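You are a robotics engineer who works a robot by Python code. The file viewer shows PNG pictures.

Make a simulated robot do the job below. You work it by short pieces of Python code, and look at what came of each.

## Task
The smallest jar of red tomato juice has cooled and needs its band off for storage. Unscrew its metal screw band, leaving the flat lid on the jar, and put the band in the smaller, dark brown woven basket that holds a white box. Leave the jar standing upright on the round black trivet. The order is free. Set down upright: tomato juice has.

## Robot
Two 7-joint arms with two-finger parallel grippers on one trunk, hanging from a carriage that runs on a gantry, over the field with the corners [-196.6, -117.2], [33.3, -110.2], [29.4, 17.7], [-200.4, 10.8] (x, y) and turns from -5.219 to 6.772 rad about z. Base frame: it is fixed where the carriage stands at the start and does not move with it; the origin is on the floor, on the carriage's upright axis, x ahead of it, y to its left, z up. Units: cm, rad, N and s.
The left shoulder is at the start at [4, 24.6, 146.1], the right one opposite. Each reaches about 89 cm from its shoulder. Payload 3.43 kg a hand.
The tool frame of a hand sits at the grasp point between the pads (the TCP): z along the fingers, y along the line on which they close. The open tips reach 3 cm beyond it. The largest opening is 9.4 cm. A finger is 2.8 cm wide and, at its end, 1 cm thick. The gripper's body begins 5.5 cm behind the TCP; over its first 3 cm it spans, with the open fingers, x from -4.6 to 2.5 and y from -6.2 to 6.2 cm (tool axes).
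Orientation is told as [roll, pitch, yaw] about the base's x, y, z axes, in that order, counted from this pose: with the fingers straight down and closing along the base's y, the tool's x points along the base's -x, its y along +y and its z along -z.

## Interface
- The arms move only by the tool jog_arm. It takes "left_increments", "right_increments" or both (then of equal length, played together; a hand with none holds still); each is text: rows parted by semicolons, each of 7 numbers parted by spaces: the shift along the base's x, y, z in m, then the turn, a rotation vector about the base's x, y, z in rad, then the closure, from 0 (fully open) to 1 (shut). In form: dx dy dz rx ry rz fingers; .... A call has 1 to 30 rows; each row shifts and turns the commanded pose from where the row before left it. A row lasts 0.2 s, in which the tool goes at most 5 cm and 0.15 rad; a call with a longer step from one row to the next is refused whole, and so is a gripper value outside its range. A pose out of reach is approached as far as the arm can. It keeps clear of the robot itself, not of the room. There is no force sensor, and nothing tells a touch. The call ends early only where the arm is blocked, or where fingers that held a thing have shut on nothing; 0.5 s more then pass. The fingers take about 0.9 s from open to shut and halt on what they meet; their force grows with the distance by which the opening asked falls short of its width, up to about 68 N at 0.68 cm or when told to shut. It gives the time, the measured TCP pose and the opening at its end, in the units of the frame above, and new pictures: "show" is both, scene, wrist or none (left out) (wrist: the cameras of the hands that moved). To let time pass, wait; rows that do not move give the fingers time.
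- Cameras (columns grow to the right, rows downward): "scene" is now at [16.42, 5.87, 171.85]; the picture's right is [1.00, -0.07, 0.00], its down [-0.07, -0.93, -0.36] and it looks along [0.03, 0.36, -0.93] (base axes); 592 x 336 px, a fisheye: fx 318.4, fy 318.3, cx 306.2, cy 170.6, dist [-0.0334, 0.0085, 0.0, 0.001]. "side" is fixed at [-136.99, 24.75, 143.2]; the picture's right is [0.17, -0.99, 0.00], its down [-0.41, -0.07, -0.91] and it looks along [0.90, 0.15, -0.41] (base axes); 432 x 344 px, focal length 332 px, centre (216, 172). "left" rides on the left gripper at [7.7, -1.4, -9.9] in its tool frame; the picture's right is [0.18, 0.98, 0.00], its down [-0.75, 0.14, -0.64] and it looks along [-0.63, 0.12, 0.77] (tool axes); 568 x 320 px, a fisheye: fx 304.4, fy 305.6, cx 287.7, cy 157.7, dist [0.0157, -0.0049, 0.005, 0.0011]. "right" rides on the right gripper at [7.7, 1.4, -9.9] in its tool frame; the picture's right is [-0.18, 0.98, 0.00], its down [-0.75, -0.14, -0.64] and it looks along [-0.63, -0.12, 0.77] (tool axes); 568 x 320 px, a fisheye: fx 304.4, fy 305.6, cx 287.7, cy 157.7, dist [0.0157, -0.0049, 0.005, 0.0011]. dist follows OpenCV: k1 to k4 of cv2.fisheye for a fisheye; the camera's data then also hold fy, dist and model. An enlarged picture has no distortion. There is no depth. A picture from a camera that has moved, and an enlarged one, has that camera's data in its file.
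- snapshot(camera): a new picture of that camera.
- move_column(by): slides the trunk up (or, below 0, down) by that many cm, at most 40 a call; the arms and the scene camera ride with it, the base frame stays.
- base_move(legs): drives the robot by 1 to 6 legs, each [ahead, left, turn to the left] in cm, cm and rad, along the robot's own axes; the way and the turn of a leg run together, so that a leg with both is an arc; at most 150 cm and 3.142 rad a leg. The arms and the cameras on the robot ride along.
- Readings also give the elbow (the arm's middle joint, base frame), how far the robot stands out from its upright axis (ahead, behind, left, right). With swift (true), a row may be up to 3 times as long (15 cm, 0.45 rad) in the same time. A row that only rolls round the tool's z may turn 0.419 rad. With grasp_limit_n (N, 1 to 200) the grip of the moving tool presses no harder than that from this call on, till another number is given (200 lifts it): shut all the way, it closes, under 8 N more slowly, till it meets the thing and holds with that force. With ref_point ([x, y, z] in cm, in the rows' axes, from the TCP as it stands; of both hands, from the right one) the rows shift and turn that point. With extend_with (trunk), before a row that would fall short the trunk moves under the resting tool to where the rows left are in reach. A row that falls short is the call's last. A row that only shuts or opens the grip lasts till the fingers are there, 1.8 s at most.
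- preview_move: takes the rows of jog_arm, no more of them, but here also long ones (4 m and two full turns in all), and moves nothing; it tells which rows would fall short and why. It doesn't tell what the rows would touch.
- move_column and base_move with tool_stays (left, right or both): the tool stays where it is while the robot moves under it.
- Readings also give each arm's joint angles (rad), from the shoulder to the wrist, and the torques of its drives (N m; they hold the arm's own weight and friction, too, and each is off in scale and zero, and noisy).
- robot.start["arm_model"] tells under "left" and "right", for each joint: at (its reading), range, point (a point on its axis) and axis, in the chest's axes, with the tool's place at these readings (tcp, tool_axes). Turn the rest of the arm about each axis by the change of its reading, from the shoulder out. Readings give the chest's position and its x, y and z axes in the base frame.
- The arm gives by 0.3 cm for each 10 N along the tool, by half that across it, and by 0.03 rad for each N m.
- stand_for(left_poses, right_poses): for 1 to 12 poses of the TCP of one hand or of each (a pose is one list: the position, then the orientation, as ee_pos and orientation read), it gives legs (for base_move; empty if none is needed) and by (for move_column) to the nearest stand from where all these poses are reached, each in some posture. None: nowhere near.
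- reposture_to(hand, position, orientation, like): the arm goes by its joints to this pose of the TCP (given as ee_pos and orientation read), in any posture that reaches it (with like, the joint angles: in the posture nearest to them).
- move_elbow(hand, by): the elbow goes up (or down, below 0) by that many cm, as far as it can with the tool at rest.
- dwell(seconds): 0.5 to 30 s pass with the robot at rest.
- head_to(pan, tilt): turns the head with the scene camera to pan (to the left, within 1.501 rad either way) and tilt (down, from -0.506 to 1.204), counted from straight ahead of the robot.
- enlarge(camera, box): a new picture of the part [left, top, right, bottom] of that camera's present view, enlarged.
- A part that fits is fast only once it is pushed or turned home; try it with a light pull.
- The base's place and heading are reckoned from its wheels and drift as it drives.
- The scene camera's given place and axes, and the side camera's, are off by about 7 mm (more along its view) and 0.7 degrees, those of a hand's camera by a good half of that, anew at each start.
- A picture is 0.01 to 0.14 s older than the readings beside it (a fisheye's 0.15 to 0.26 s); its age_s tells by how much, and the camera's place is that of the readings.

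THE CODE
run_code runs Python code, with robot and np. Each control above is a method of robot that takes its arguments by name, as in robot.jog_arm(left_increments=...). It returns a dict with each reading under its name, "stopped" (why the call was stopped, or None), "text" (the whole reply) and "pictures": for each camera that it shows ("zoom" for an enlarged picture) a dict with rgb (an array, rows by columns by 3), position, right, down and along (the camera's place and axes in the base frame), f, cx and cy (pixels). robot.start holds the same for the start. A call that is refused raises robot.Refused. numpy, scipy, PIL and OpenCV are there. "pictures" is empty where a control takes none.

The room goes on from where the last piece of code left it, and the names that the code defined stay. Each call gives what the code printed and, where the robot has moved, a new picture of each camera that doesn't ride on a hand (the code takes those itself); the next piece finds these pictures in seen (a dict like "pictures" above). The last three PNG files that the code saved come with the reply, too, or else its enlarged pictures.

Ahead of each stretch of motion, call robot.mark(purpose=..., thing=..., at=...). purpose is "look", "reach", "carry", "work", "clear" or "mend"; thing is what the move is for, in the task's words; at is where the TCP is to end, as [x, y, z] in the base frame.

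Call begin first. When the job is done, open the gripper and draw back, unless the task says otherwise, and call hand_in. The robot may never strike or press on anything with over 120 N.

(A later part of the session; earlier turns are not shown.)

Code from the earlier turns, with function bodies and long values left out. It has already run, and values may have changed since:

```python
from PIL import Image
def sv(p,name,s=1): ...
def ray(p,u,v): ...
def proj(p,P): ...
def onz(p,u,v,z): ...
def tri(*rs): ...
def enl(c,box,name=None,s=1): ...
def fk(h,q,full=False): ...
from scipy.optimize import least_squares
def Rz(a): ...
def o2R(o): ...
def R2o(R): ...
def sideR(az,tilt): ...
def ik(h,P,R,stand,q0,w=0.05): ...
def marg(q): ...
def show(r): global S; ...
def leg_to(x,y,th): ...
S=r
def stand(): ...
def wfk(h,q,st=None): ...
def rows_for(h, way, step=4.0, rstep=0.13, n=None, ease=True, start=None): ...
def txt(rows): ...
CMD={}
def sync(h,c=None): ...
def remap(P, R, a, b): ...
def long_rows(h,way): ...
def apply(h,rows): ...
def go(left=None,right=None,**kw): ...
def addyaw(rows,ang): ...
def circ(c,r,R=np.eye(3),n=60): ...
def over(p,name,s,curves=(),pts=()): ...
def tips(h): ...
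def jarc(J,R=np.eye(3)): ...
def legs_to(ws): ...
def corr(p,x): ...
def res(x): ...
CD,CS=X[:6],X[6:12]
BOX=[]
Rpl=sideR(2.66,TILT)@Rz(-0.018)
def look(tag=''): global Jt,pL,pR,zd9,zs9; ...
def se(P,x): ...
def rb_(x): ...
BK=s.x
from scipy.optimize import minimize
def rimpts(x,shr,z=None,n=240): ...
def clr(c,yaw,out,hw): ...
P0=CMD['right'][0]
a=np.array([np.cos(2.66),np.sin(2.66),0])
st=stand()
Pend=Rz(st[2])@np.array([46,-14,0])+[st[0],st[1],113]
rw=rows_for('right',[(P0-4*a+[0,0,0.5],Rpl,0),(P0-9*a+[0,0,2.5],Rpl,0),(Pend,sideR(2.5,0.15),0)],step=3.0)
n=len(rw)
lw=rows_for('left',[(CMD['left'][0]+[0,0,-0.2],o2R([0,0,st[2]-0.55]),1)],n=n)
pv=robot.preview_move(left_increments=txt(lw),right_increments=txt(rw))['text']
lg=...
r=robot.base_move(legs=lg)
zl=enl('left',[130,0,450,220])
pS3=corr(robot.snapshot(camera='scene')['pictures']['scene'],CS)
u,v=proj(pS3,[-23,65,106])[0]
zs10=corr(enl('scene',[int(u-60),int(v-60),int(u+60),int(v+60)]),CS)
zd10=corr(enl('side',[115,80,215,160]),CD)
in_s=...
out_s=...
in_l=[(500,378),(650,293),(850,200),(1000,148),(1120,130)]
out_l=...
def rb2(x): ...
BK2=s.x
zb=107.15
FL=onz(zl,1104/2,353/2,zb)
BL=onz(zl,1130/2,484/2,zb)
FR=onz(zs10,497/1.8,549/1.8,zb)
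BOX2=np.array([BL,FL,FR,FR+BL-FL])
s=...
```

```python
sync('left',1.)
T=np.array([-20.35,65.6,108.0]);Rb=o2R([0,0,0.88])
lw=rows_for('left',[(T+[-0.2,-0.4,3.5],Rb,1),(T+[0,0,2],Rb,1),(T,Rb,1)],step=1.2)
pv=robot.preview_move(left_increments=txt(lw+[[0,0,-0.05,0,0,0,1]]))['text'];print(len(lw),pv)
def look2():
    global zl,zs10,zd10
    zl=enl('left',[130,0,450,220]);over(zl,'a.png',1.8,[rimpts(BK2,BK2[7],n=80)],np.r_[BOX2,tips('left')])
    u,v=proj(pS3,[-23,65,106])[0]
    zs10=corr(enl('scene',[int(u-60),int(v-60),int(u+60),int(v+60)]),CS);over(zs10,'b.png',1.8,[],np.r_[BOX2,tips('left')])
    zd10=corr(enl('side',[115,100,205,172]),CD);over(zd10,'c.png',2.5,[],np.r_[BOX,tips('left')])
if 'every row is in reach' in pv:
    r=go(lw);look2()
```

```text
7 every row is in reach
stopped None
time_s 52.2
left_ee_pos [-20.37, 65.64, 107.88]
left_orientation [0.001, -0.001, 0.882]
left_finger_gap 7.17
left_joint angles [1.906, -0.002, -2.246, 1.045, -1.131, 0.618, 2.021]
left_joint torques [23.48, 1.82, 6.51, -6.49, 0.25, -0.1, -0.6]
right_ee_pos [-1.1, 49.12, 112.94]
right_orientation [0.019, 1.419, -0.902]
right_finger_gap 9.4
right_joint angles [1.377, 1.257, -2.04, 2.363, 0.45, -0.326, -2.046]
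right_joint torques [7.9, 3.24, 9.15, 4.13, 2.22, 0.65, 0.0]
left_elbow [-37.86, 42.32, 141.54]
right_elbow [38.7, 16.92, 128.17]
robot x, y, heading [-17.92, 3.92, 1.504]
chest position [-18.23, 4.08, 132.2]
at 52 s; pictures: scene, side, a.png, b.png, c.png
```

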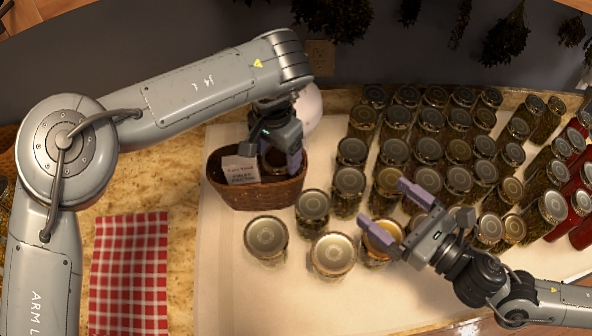

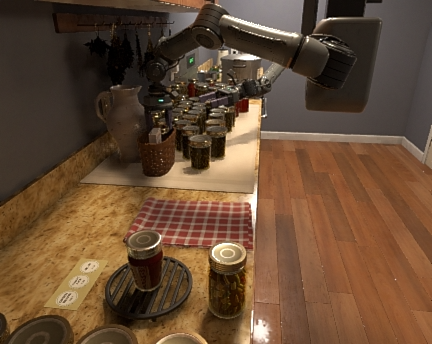

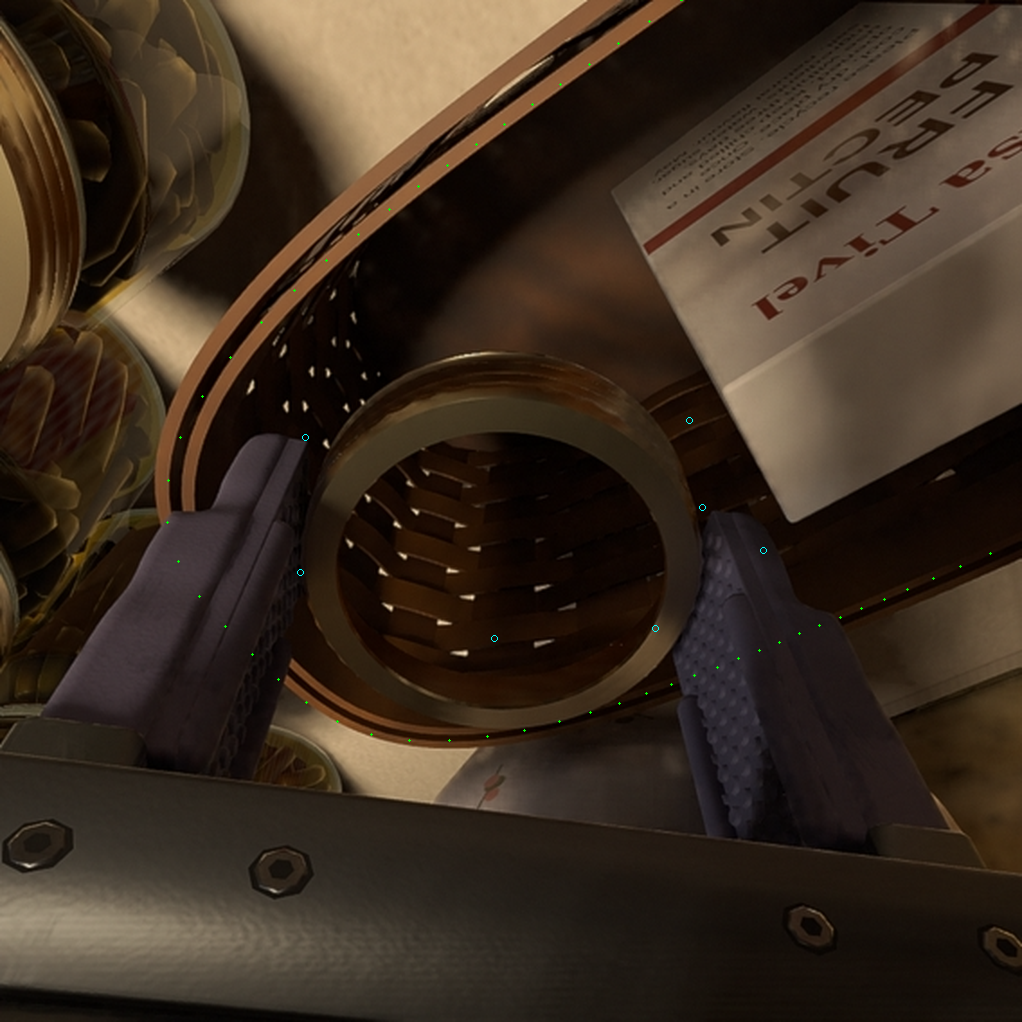

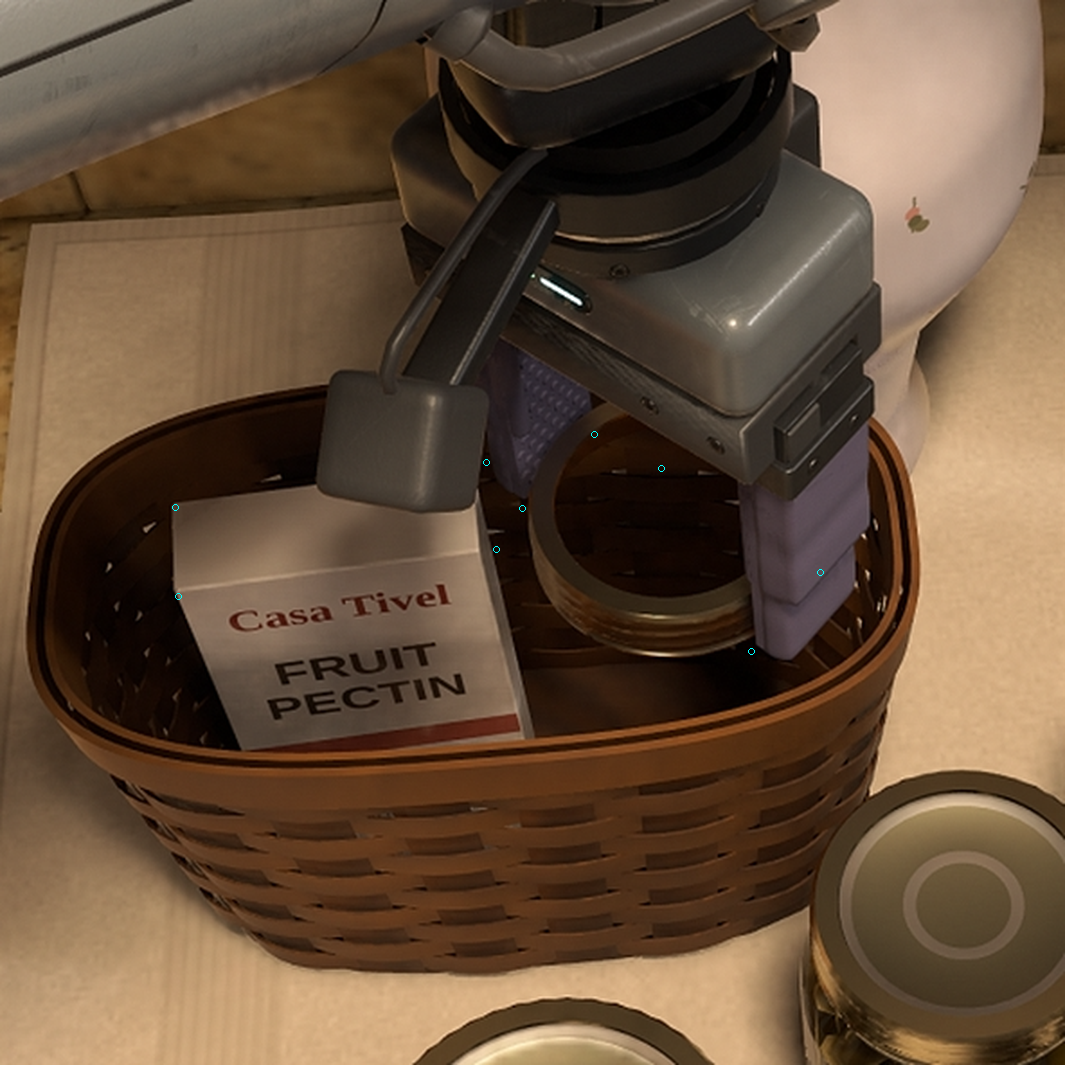

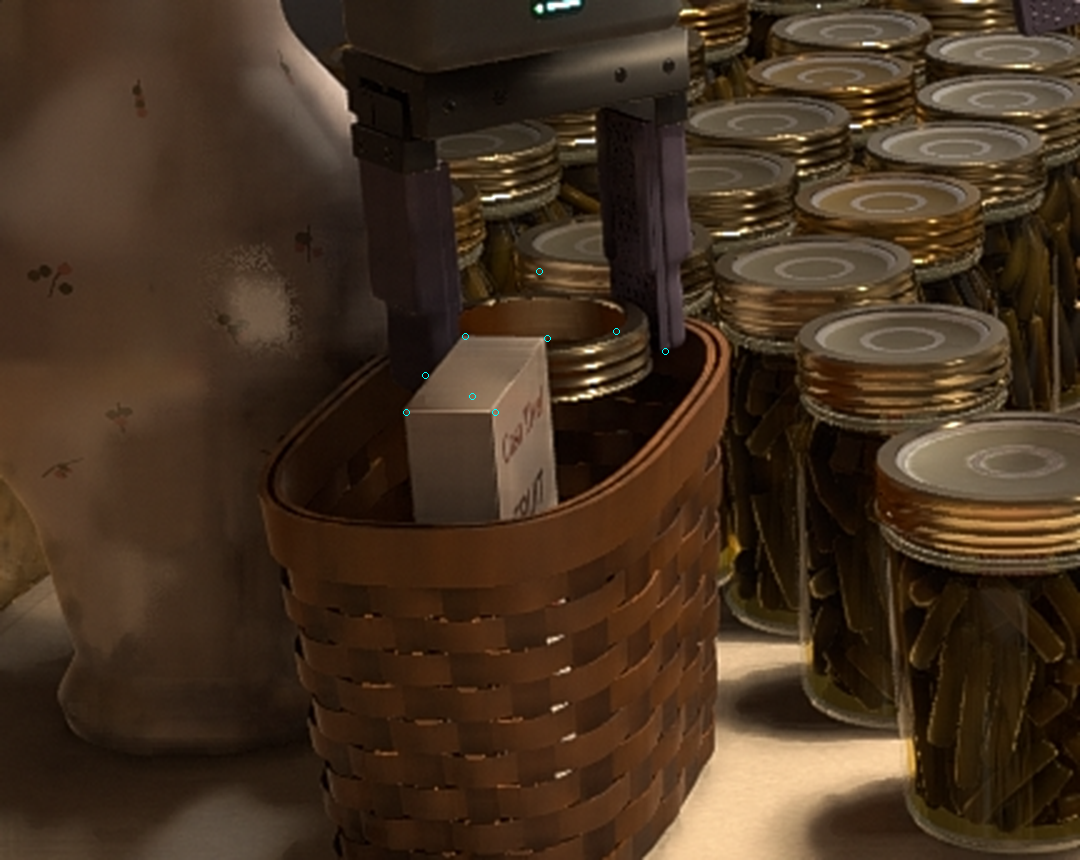

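```python
in_l2=[(195,490),(205,440),(245,370),(330,272),(450,168),(590,68),(680,3),(310,672),(370,712),(440,725)]
out_l2=[(156,490),(170,420),(215,345),(300,245),(430,125),(585,2),(290,690),(370,735),(460,747),(540,738),(850,627),(1010,557)]
for z in (104.7,104.9,105.1):
    def rb3(y):
        x=np.r_[y[0],y[1],y[2],BK2[3],y[3],BK2[5],z];xi=x.copy();xi[3:5]-=y[4]
        return np.r_[se(np.array([onz(zl,u/1.8,v/1.8,z) for u,v in out_l2]),x),se(np.array([onz(zl,u/1.8,v/1.8,z) for u,v in in_l2]),xi)]
    s=least_squares(rb3,[-25,65,0.03,5.75,0.6]);y=s.x;BK3=np.r_[y[0],y[1],y[2],BK2[3],y[3],BK2[5],z,y[4]]
    FR=onz(zl,724/1.8,393/1.8,z+2.25);BR=onz(zl,791/1.8,523/1.8,z+2.25);dv=np.array([-7.1,-0.7,0])
    print(z,BK3,np.abs(s.fun).max(),FR,BR)
    inner=rimpts(BK3,BK3[7])[:,:2].astype(np.float32);low=rimpts(BK3,1.1)[:,:2].astype(np.float32);bx=np.array([BR+dv,FR+dv,FR,BR])[:,:2].astype(np.float32)
    print('  now',clr(np.array(S['left_ee_pos'][:2]),0.882,5.1,1.55))
    for yaw in (0.8,0.88,0.96,1.04):
        s=minimize(lambda c:-clr(c,yaw,5.1,1.55),[-20.5,65.6],method='Nelder-Mead',options=dict(initial_simplex=[[-20.5,65.6],[-20.1,65.6],[-20.5,66.]]));print('  ',yaw,s.x,round(-s.fun,2))
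tp=tips('left');print(tp[1],onz(zl,308/1.8,438/1.8,tp[1][2]),tp[3],onz(zl,713/1.8,511/1.8,tp[3][2]))
```

```text
104.7 [-25.242  65.232   0.045  10.731   5.808   3.051 104.7     0.608] 0.10284907608419505 [-24.92   64.028 106.95 ] [-25.173  66.503 106.95 ]
  now 0.06878685737587412
   0.8 [-21.148  65.684] 0.32
   0.88 [-21.026  65.76 ] 0.45
   0.96 [-20.824  65.832] 0.53
   1.04 [-20.754  65.842] 0.51
104.9 [-25.377  65.127   0.045  10.731   5.726   3.051 104.9     0.6  ] 0.09508344415009534 [-24.907  63.934 107.15 ] [-25.156  66.364 107.15 ]
  now 0.04614178518508897
   0.8 [-21.213  65.586] 0.24
   0.88 [-21.092  65.663] 0.37
   0.96 [-20.901  65.726] 0.45
   1.04 [-20.789  65.703] 0.46
105.1 [-25.511  65.022   0.045  10.731   5.645   3.051 105.1     0.592] 0.08753268615685507 [-24.893  63.841 107.35 ] [-25.138  66.226 107.35 ]
  now 0.022268224975178066
   0.8 [-21.277  65.488] 0.17
   0.88 [-21.156  65.565] 0.29
   0.96 [-20.983  65.618] 0.37
   1.04 [-20.857  65.597] 0.38
[-18.493  62.285 104.875] [-18.53   62.312 104.875] [-24.028  66.842 104.882] [-24.171  67.002 104.882]
at 52 s; pictures: none, as the robot has not moved
```

```python
sync('left',1.)
T=np.array([-20.85,65.68,103.3]);Rb=o2R([0,0,0.96])
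lw=rows_for('left',[(T+[0,0,3.2],Rb,1),(T,Rb,1)],step=1.0)
robot.mark(purpose='carry',thing='metal screw band',at=T.tolist())
r=go(lw);look2()
```

```text
stopped None
time_s 53.9
left_ee_pos [-20.83, 65.54, 103.58]
left_orientation [0.002, -0.001, 0.958]
left_finger_gap 7.17
left_joint angles [1.815, 0.01, -2.231, 1.03, -1.108, 0.539, 2.091]
left_joint torques [25.02, 1.65, 6.63, -5.31, 0.18, -0.06, -0.59]
right_ee_pos [-1.11, 49.12, 112.94]
right_orientation [0.019, 1.419, -0.902]
right_finger_gap 9.4
right_joint angles [1.377, 1.257, -2.04, 2.363, 0.45, -0.326, -2.046]
right_joint torques [7.52, 3.23, 9.48, 4.08, 2.19, 0.65, 0.0]
left_elbow [-38.13, 42.97, 138.48]
right_elbow [38.7, 16.92, 128.17]
robot x, y, heading [-17.92, 3.92, 1.504]
chest position [-18.23, 4.08, 132.2]
at 54 s; pictures: scene, side, a.png, b.png, c.png
```

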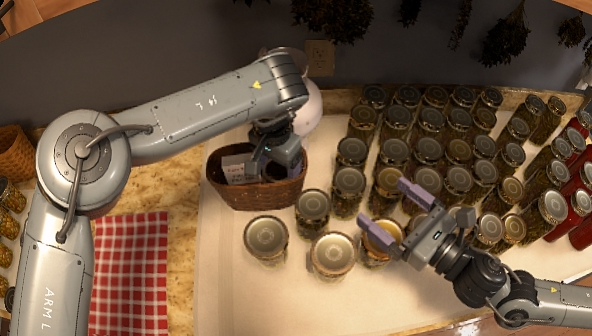

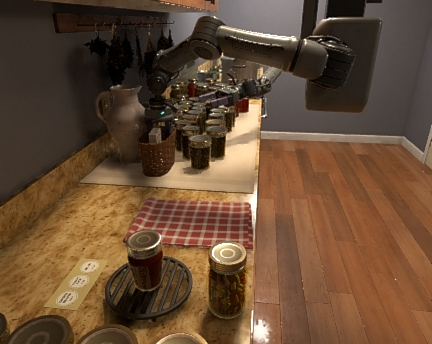

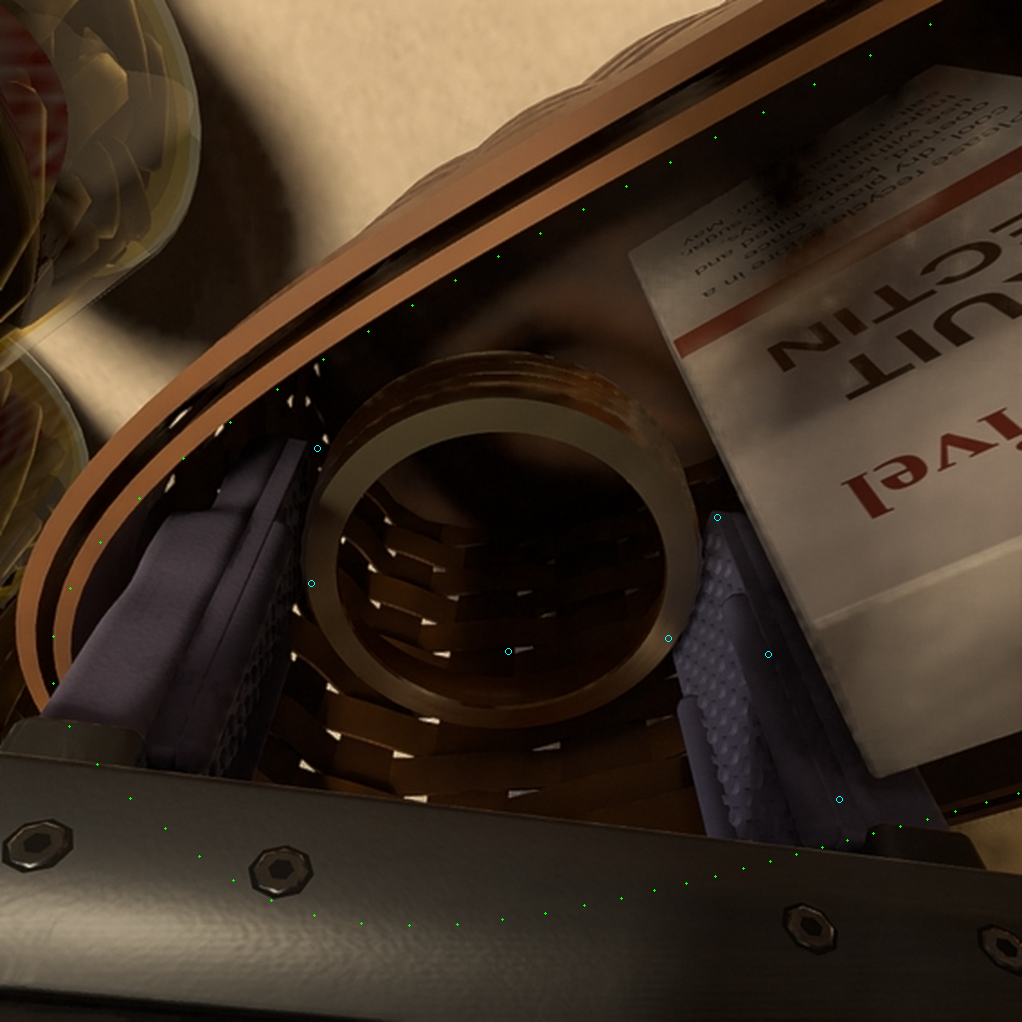

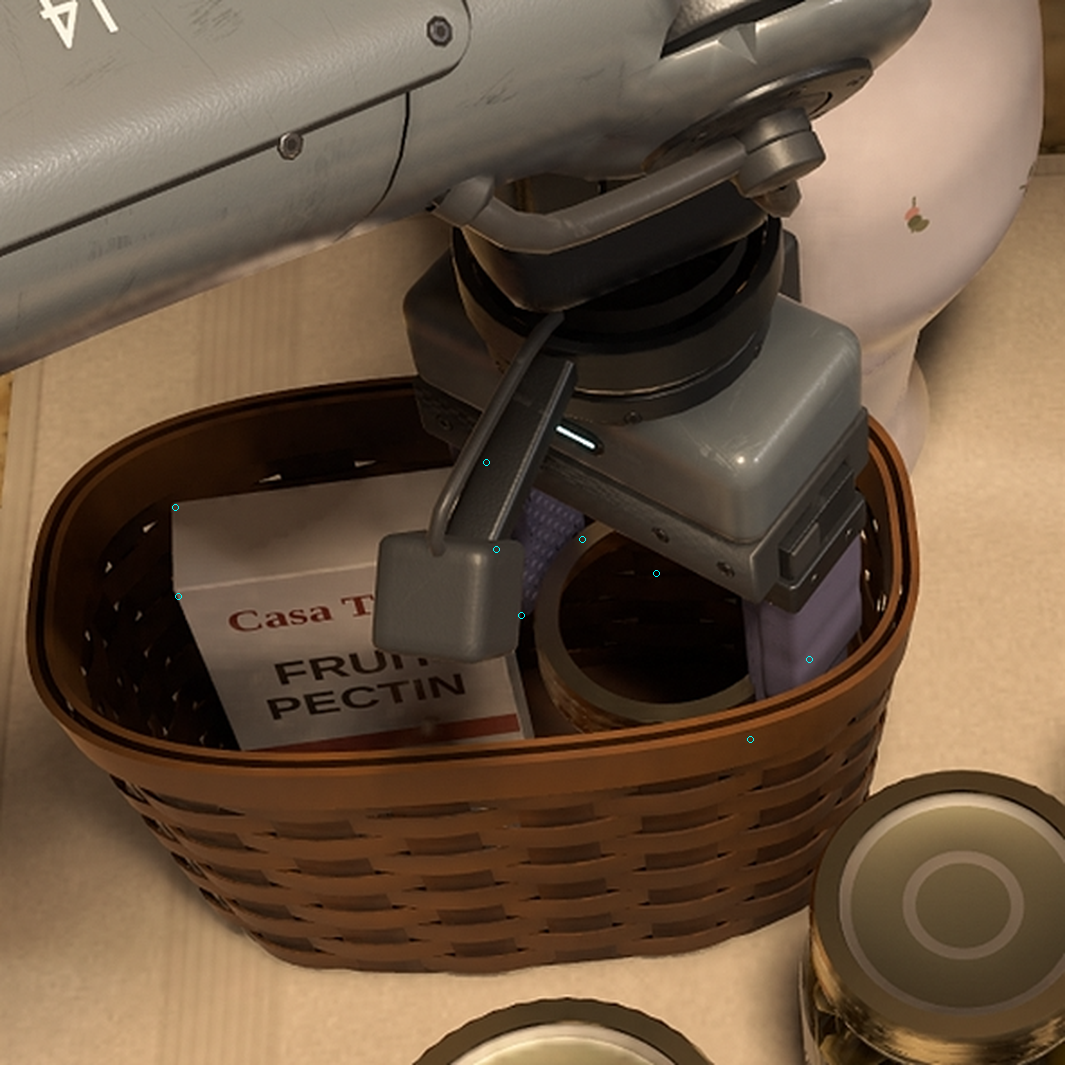

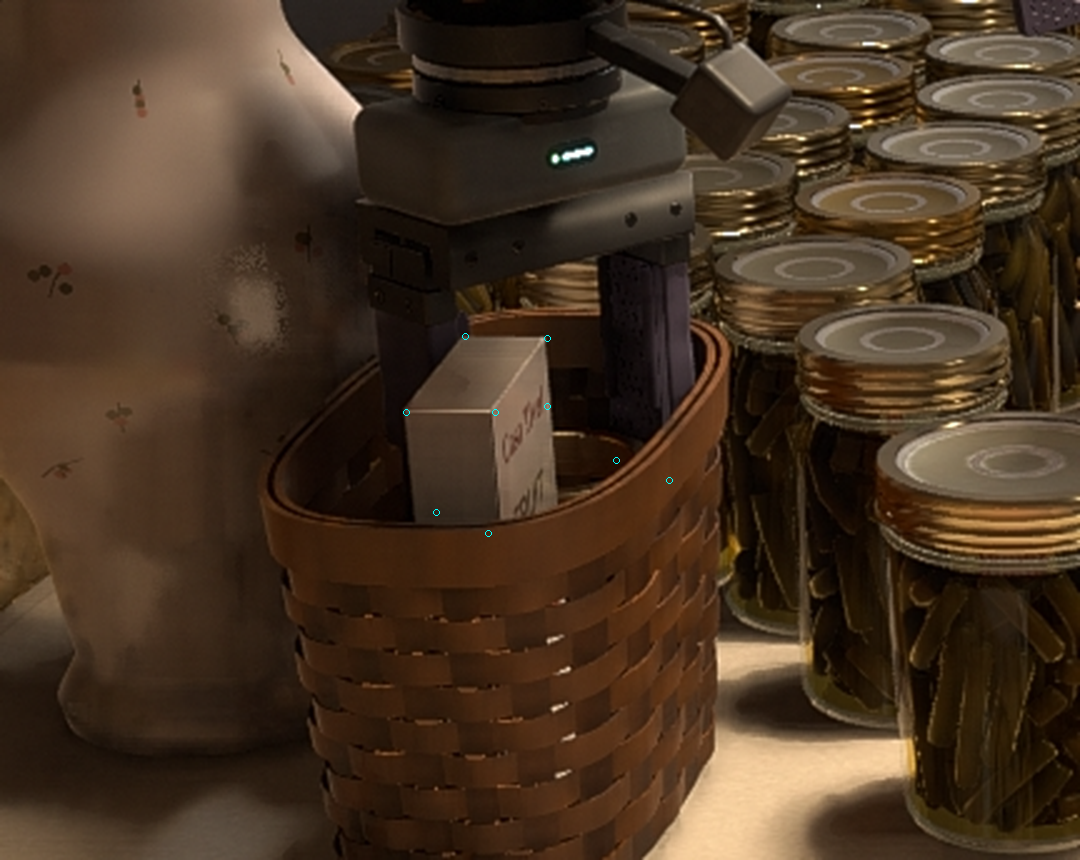

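```python
robot.mark(purpose='clear',thing='metal screw band',at=[-24,50,116])
r=go([[0,0,0,0,0,0,0.19]]);look2()
```

```text
stopped None
time_s 54.6
left_ee_pos [-20.83, 65.54, 103.59]
left_orientation [-0.001, 0.001, 0.959]
left_finger_gap 7.65
left_joint angles [1.815, 0.01, -2.231, 1.03, -1.108, 0.539, 2.091]
left_joint torques [24.16, 0.55, 6.17, -5.42, 0.16, -0.09, -0.55]
right_ee_pos [-1.1, 49.12, 112.94]
right_orientation [0.019, 1.417, -0.902]
right_finger_gap 9.4
right_joint angles [1.377, 1.257, -2.04, 2.363, 0.452, -0.326, -2.046]
right_joint torques [7.96, 3.36, 9.36, 4.04, 2.21, 0.59, -0.01]
left_elbow [-38.13, 42.97, 138.48]
right_elbow [38.7, 16.92, 128.17]
robot x, y, heading [-17.93, 3.92, 1.504]
chest position [-18.22, 4.08, 132.2]
at 55 s; pictures: scene, side, a.png, b.png, c.png
```

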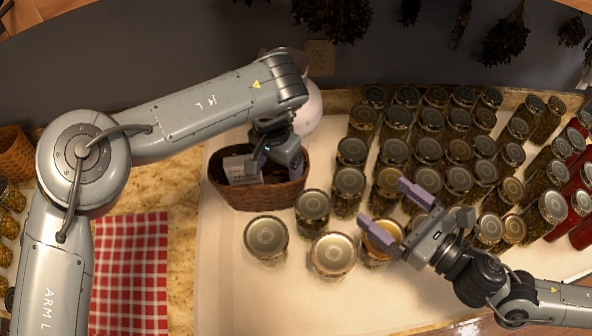

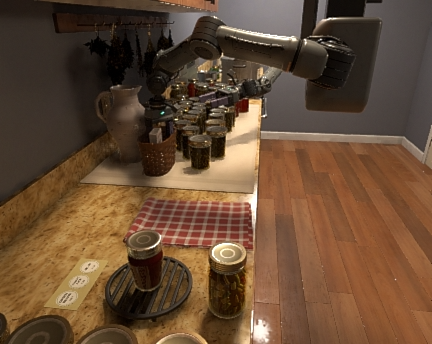

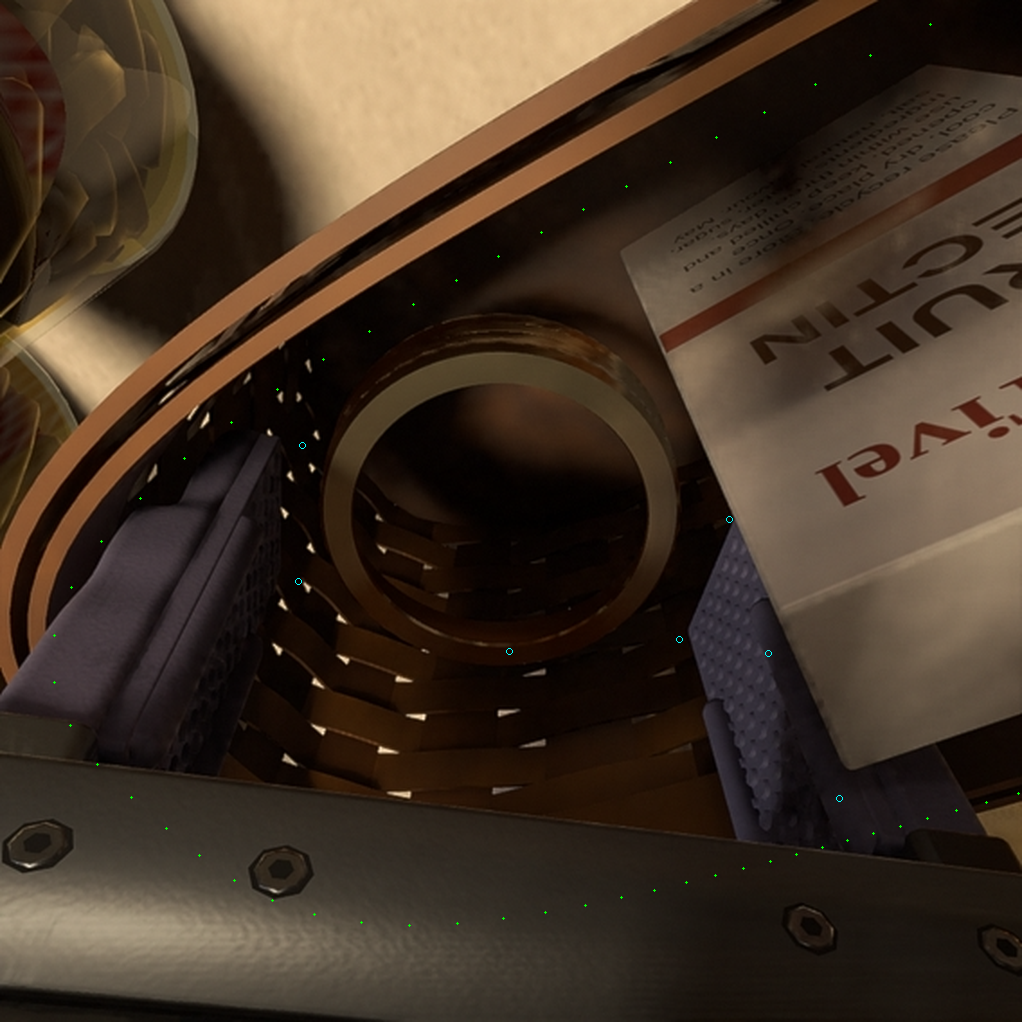

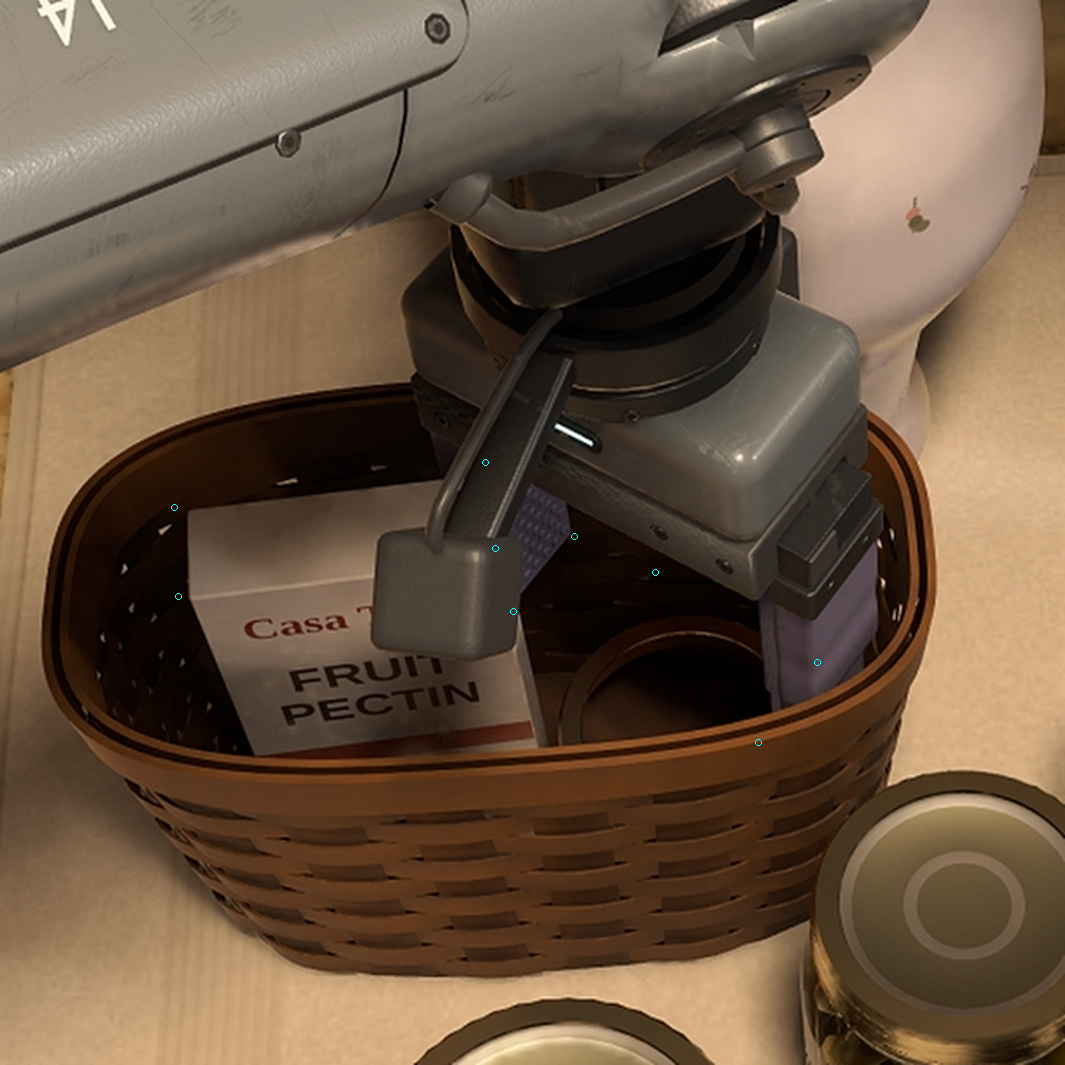

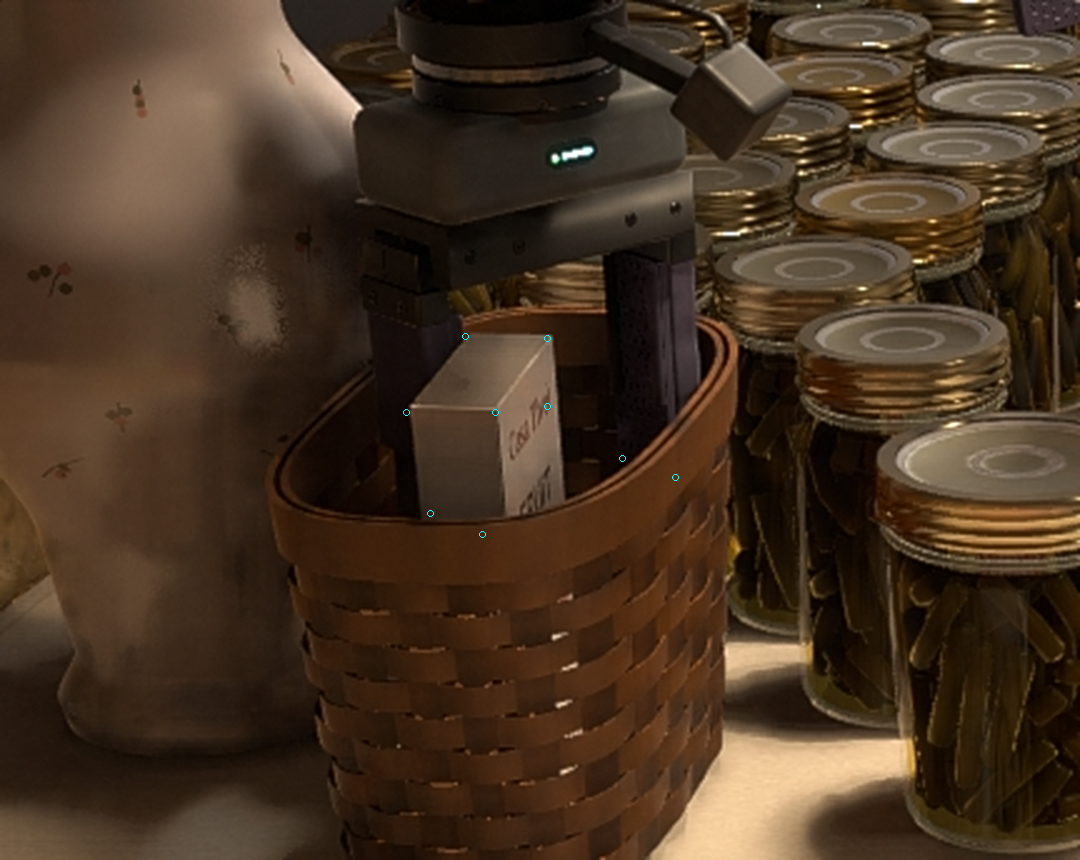

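```python
sync('left',0.33)
P0=CMD['left'][0]
lw=[[0,0,0,0,0,0,0.33]]+rows_for('left',[(P0+[0,0,4],Rb,0.33),(P0+[0,-0.3,7.8],Rb,0.33),(P0+[-1.5,-5,9.8],Rb,0.2),([-27,47,115],Rb,0)],step=2.6)
pv=robot.preview_move(left_increments=txt(lw))['text'];print(len(lw),pv)
if 'every row is in reach' in pv:
    robot.mark(purpose='clear',thing='metal screw band',at=[-27,47,115])
    r=go(lw)
    u,v=proj(pS3,[-23,65,100])[0]
    z=enl('scene',[int(u-60),int(v-60),int(u+60),int(v+60)]);Image.fromarray((255*(z['rgb']/255.)**0.7).astype(np.uint8)).resize((1065,1065),Image.LANCZOS).save('a.png')
    enl('side',[85,215,225,327],'b.png',2.5)
    sv(robot.snapshot(camera='right')['pictures']['right'],'c.png',2)
```

```text
13 every row is in reach
stopped None
time_s 58.0
left_ee_pos [-26.91, 46.97, 114.72]
left_orientation [0.002, -0.004, 0.961]
left_finger_gap 9.25
left_joint angles [2.121, 0.49, -1.941, 2.025, -1.271, 0.384, 2.531]
left_joint torques [17.19, -0.53, 8.38, -4.48, 0.13, -0.08, -0.63]
right_ee_pos [-1.1, 49.12, 112.94]
right_orientation [0.019, 1.417, -0.903]
right_finger_gap 9.4
right_joint angles [1.375, 1.257, -2.04, 2.361, 0.452, -0.325, -2.046]
right_joint torques [7.84, 2.34, 9.12, 4.17, 2.31, 0.54, -0.01]
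left_elbow [-54.01, 37.68, 147.73]
right_elbow [38.7, 16.92, 128.17]
robot x, y, heading [-17.92, 3.92, 1.504]
chest position [-18.23, 4.07, 132.25]
at 58 s; pictures: scene, side, a.png, b.png, c.png
```

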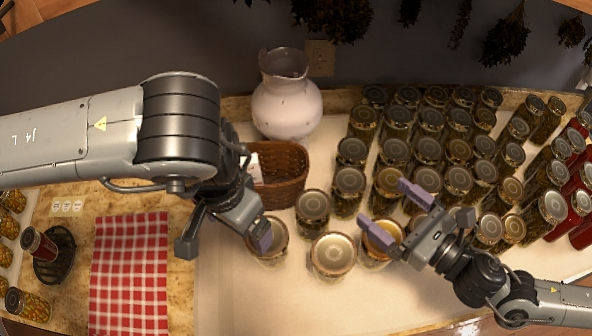

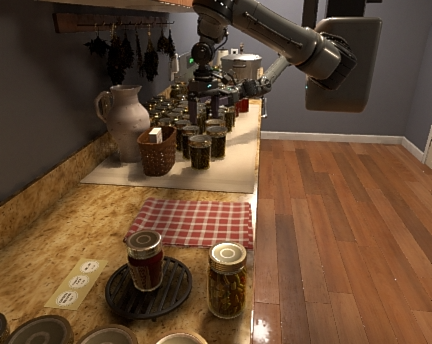

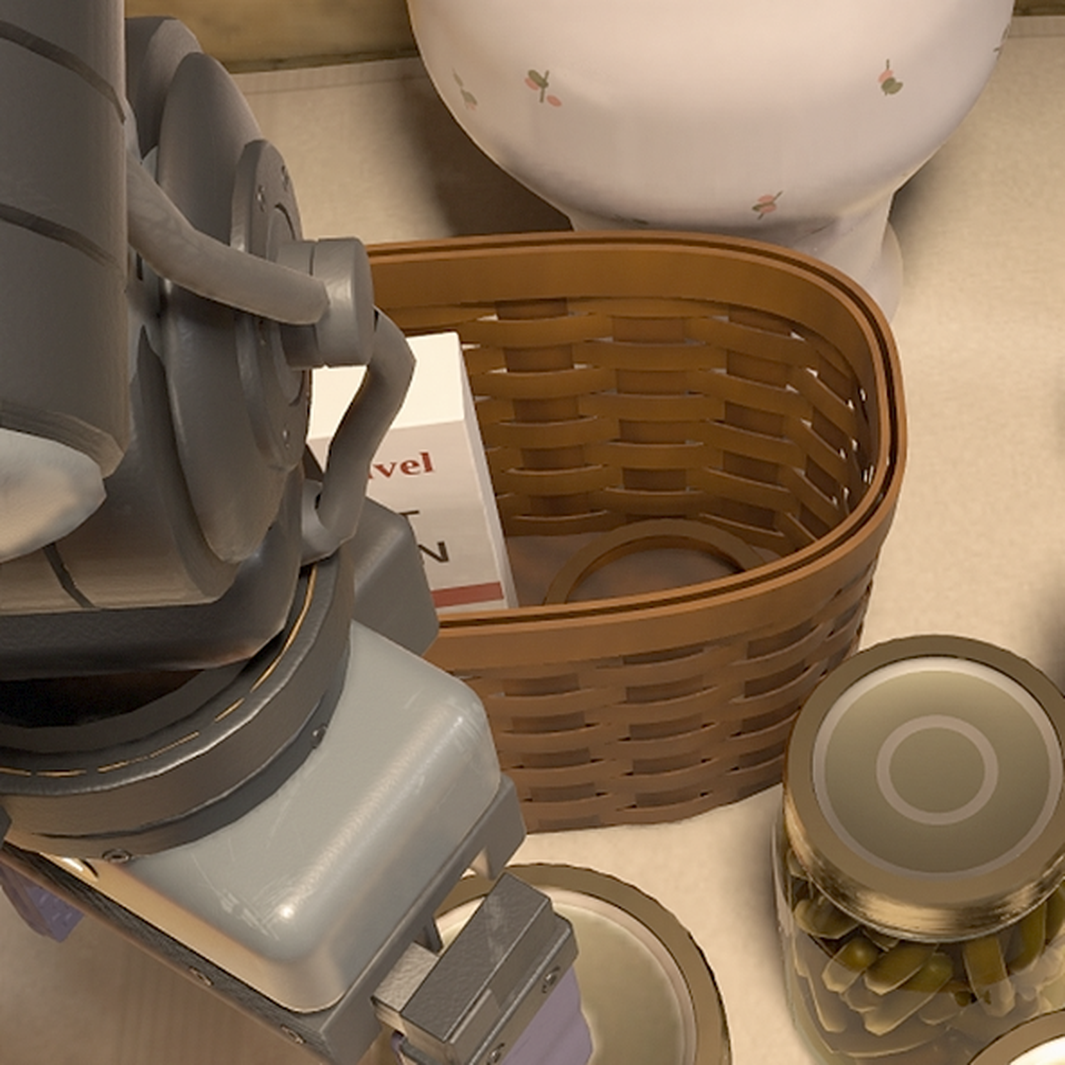

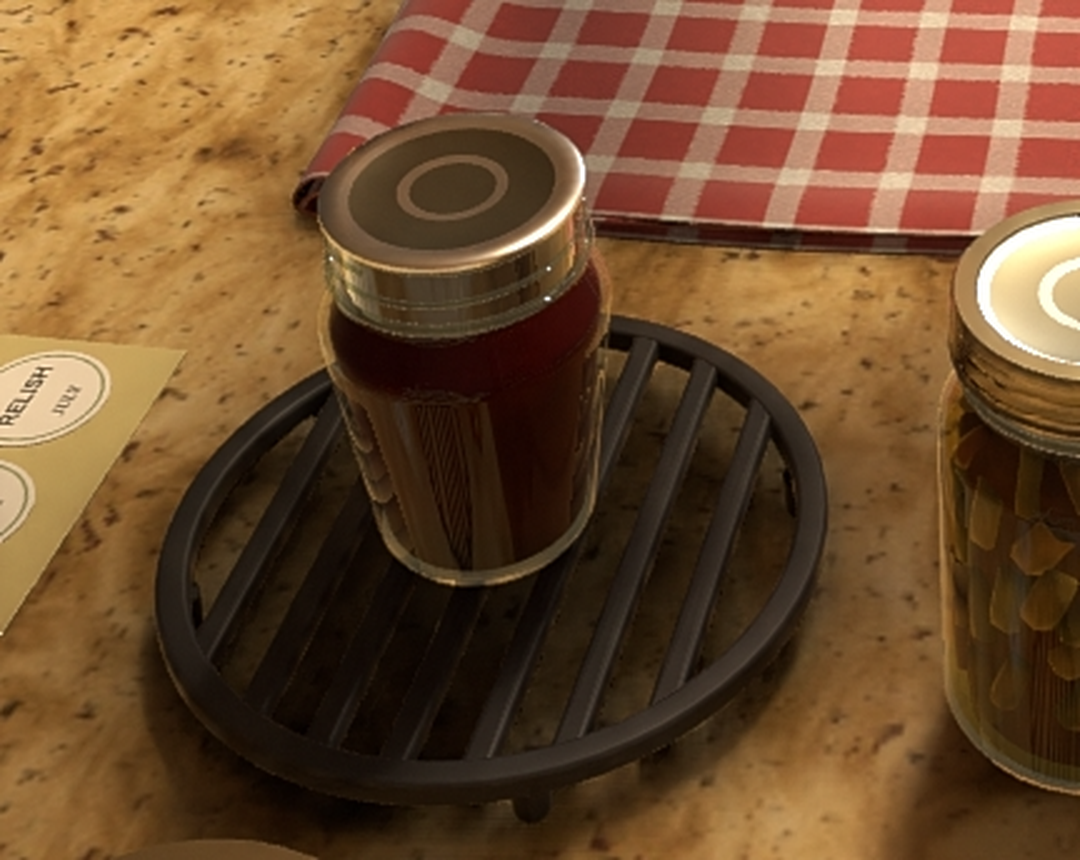

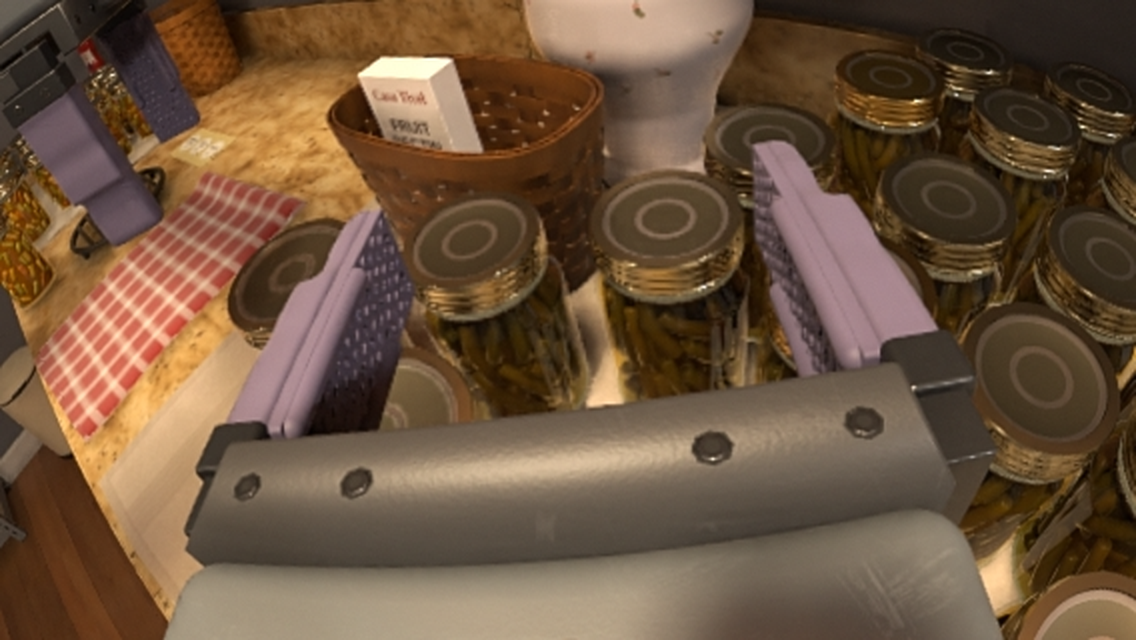

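Request:
hand_in()

```text
Handed in.
```

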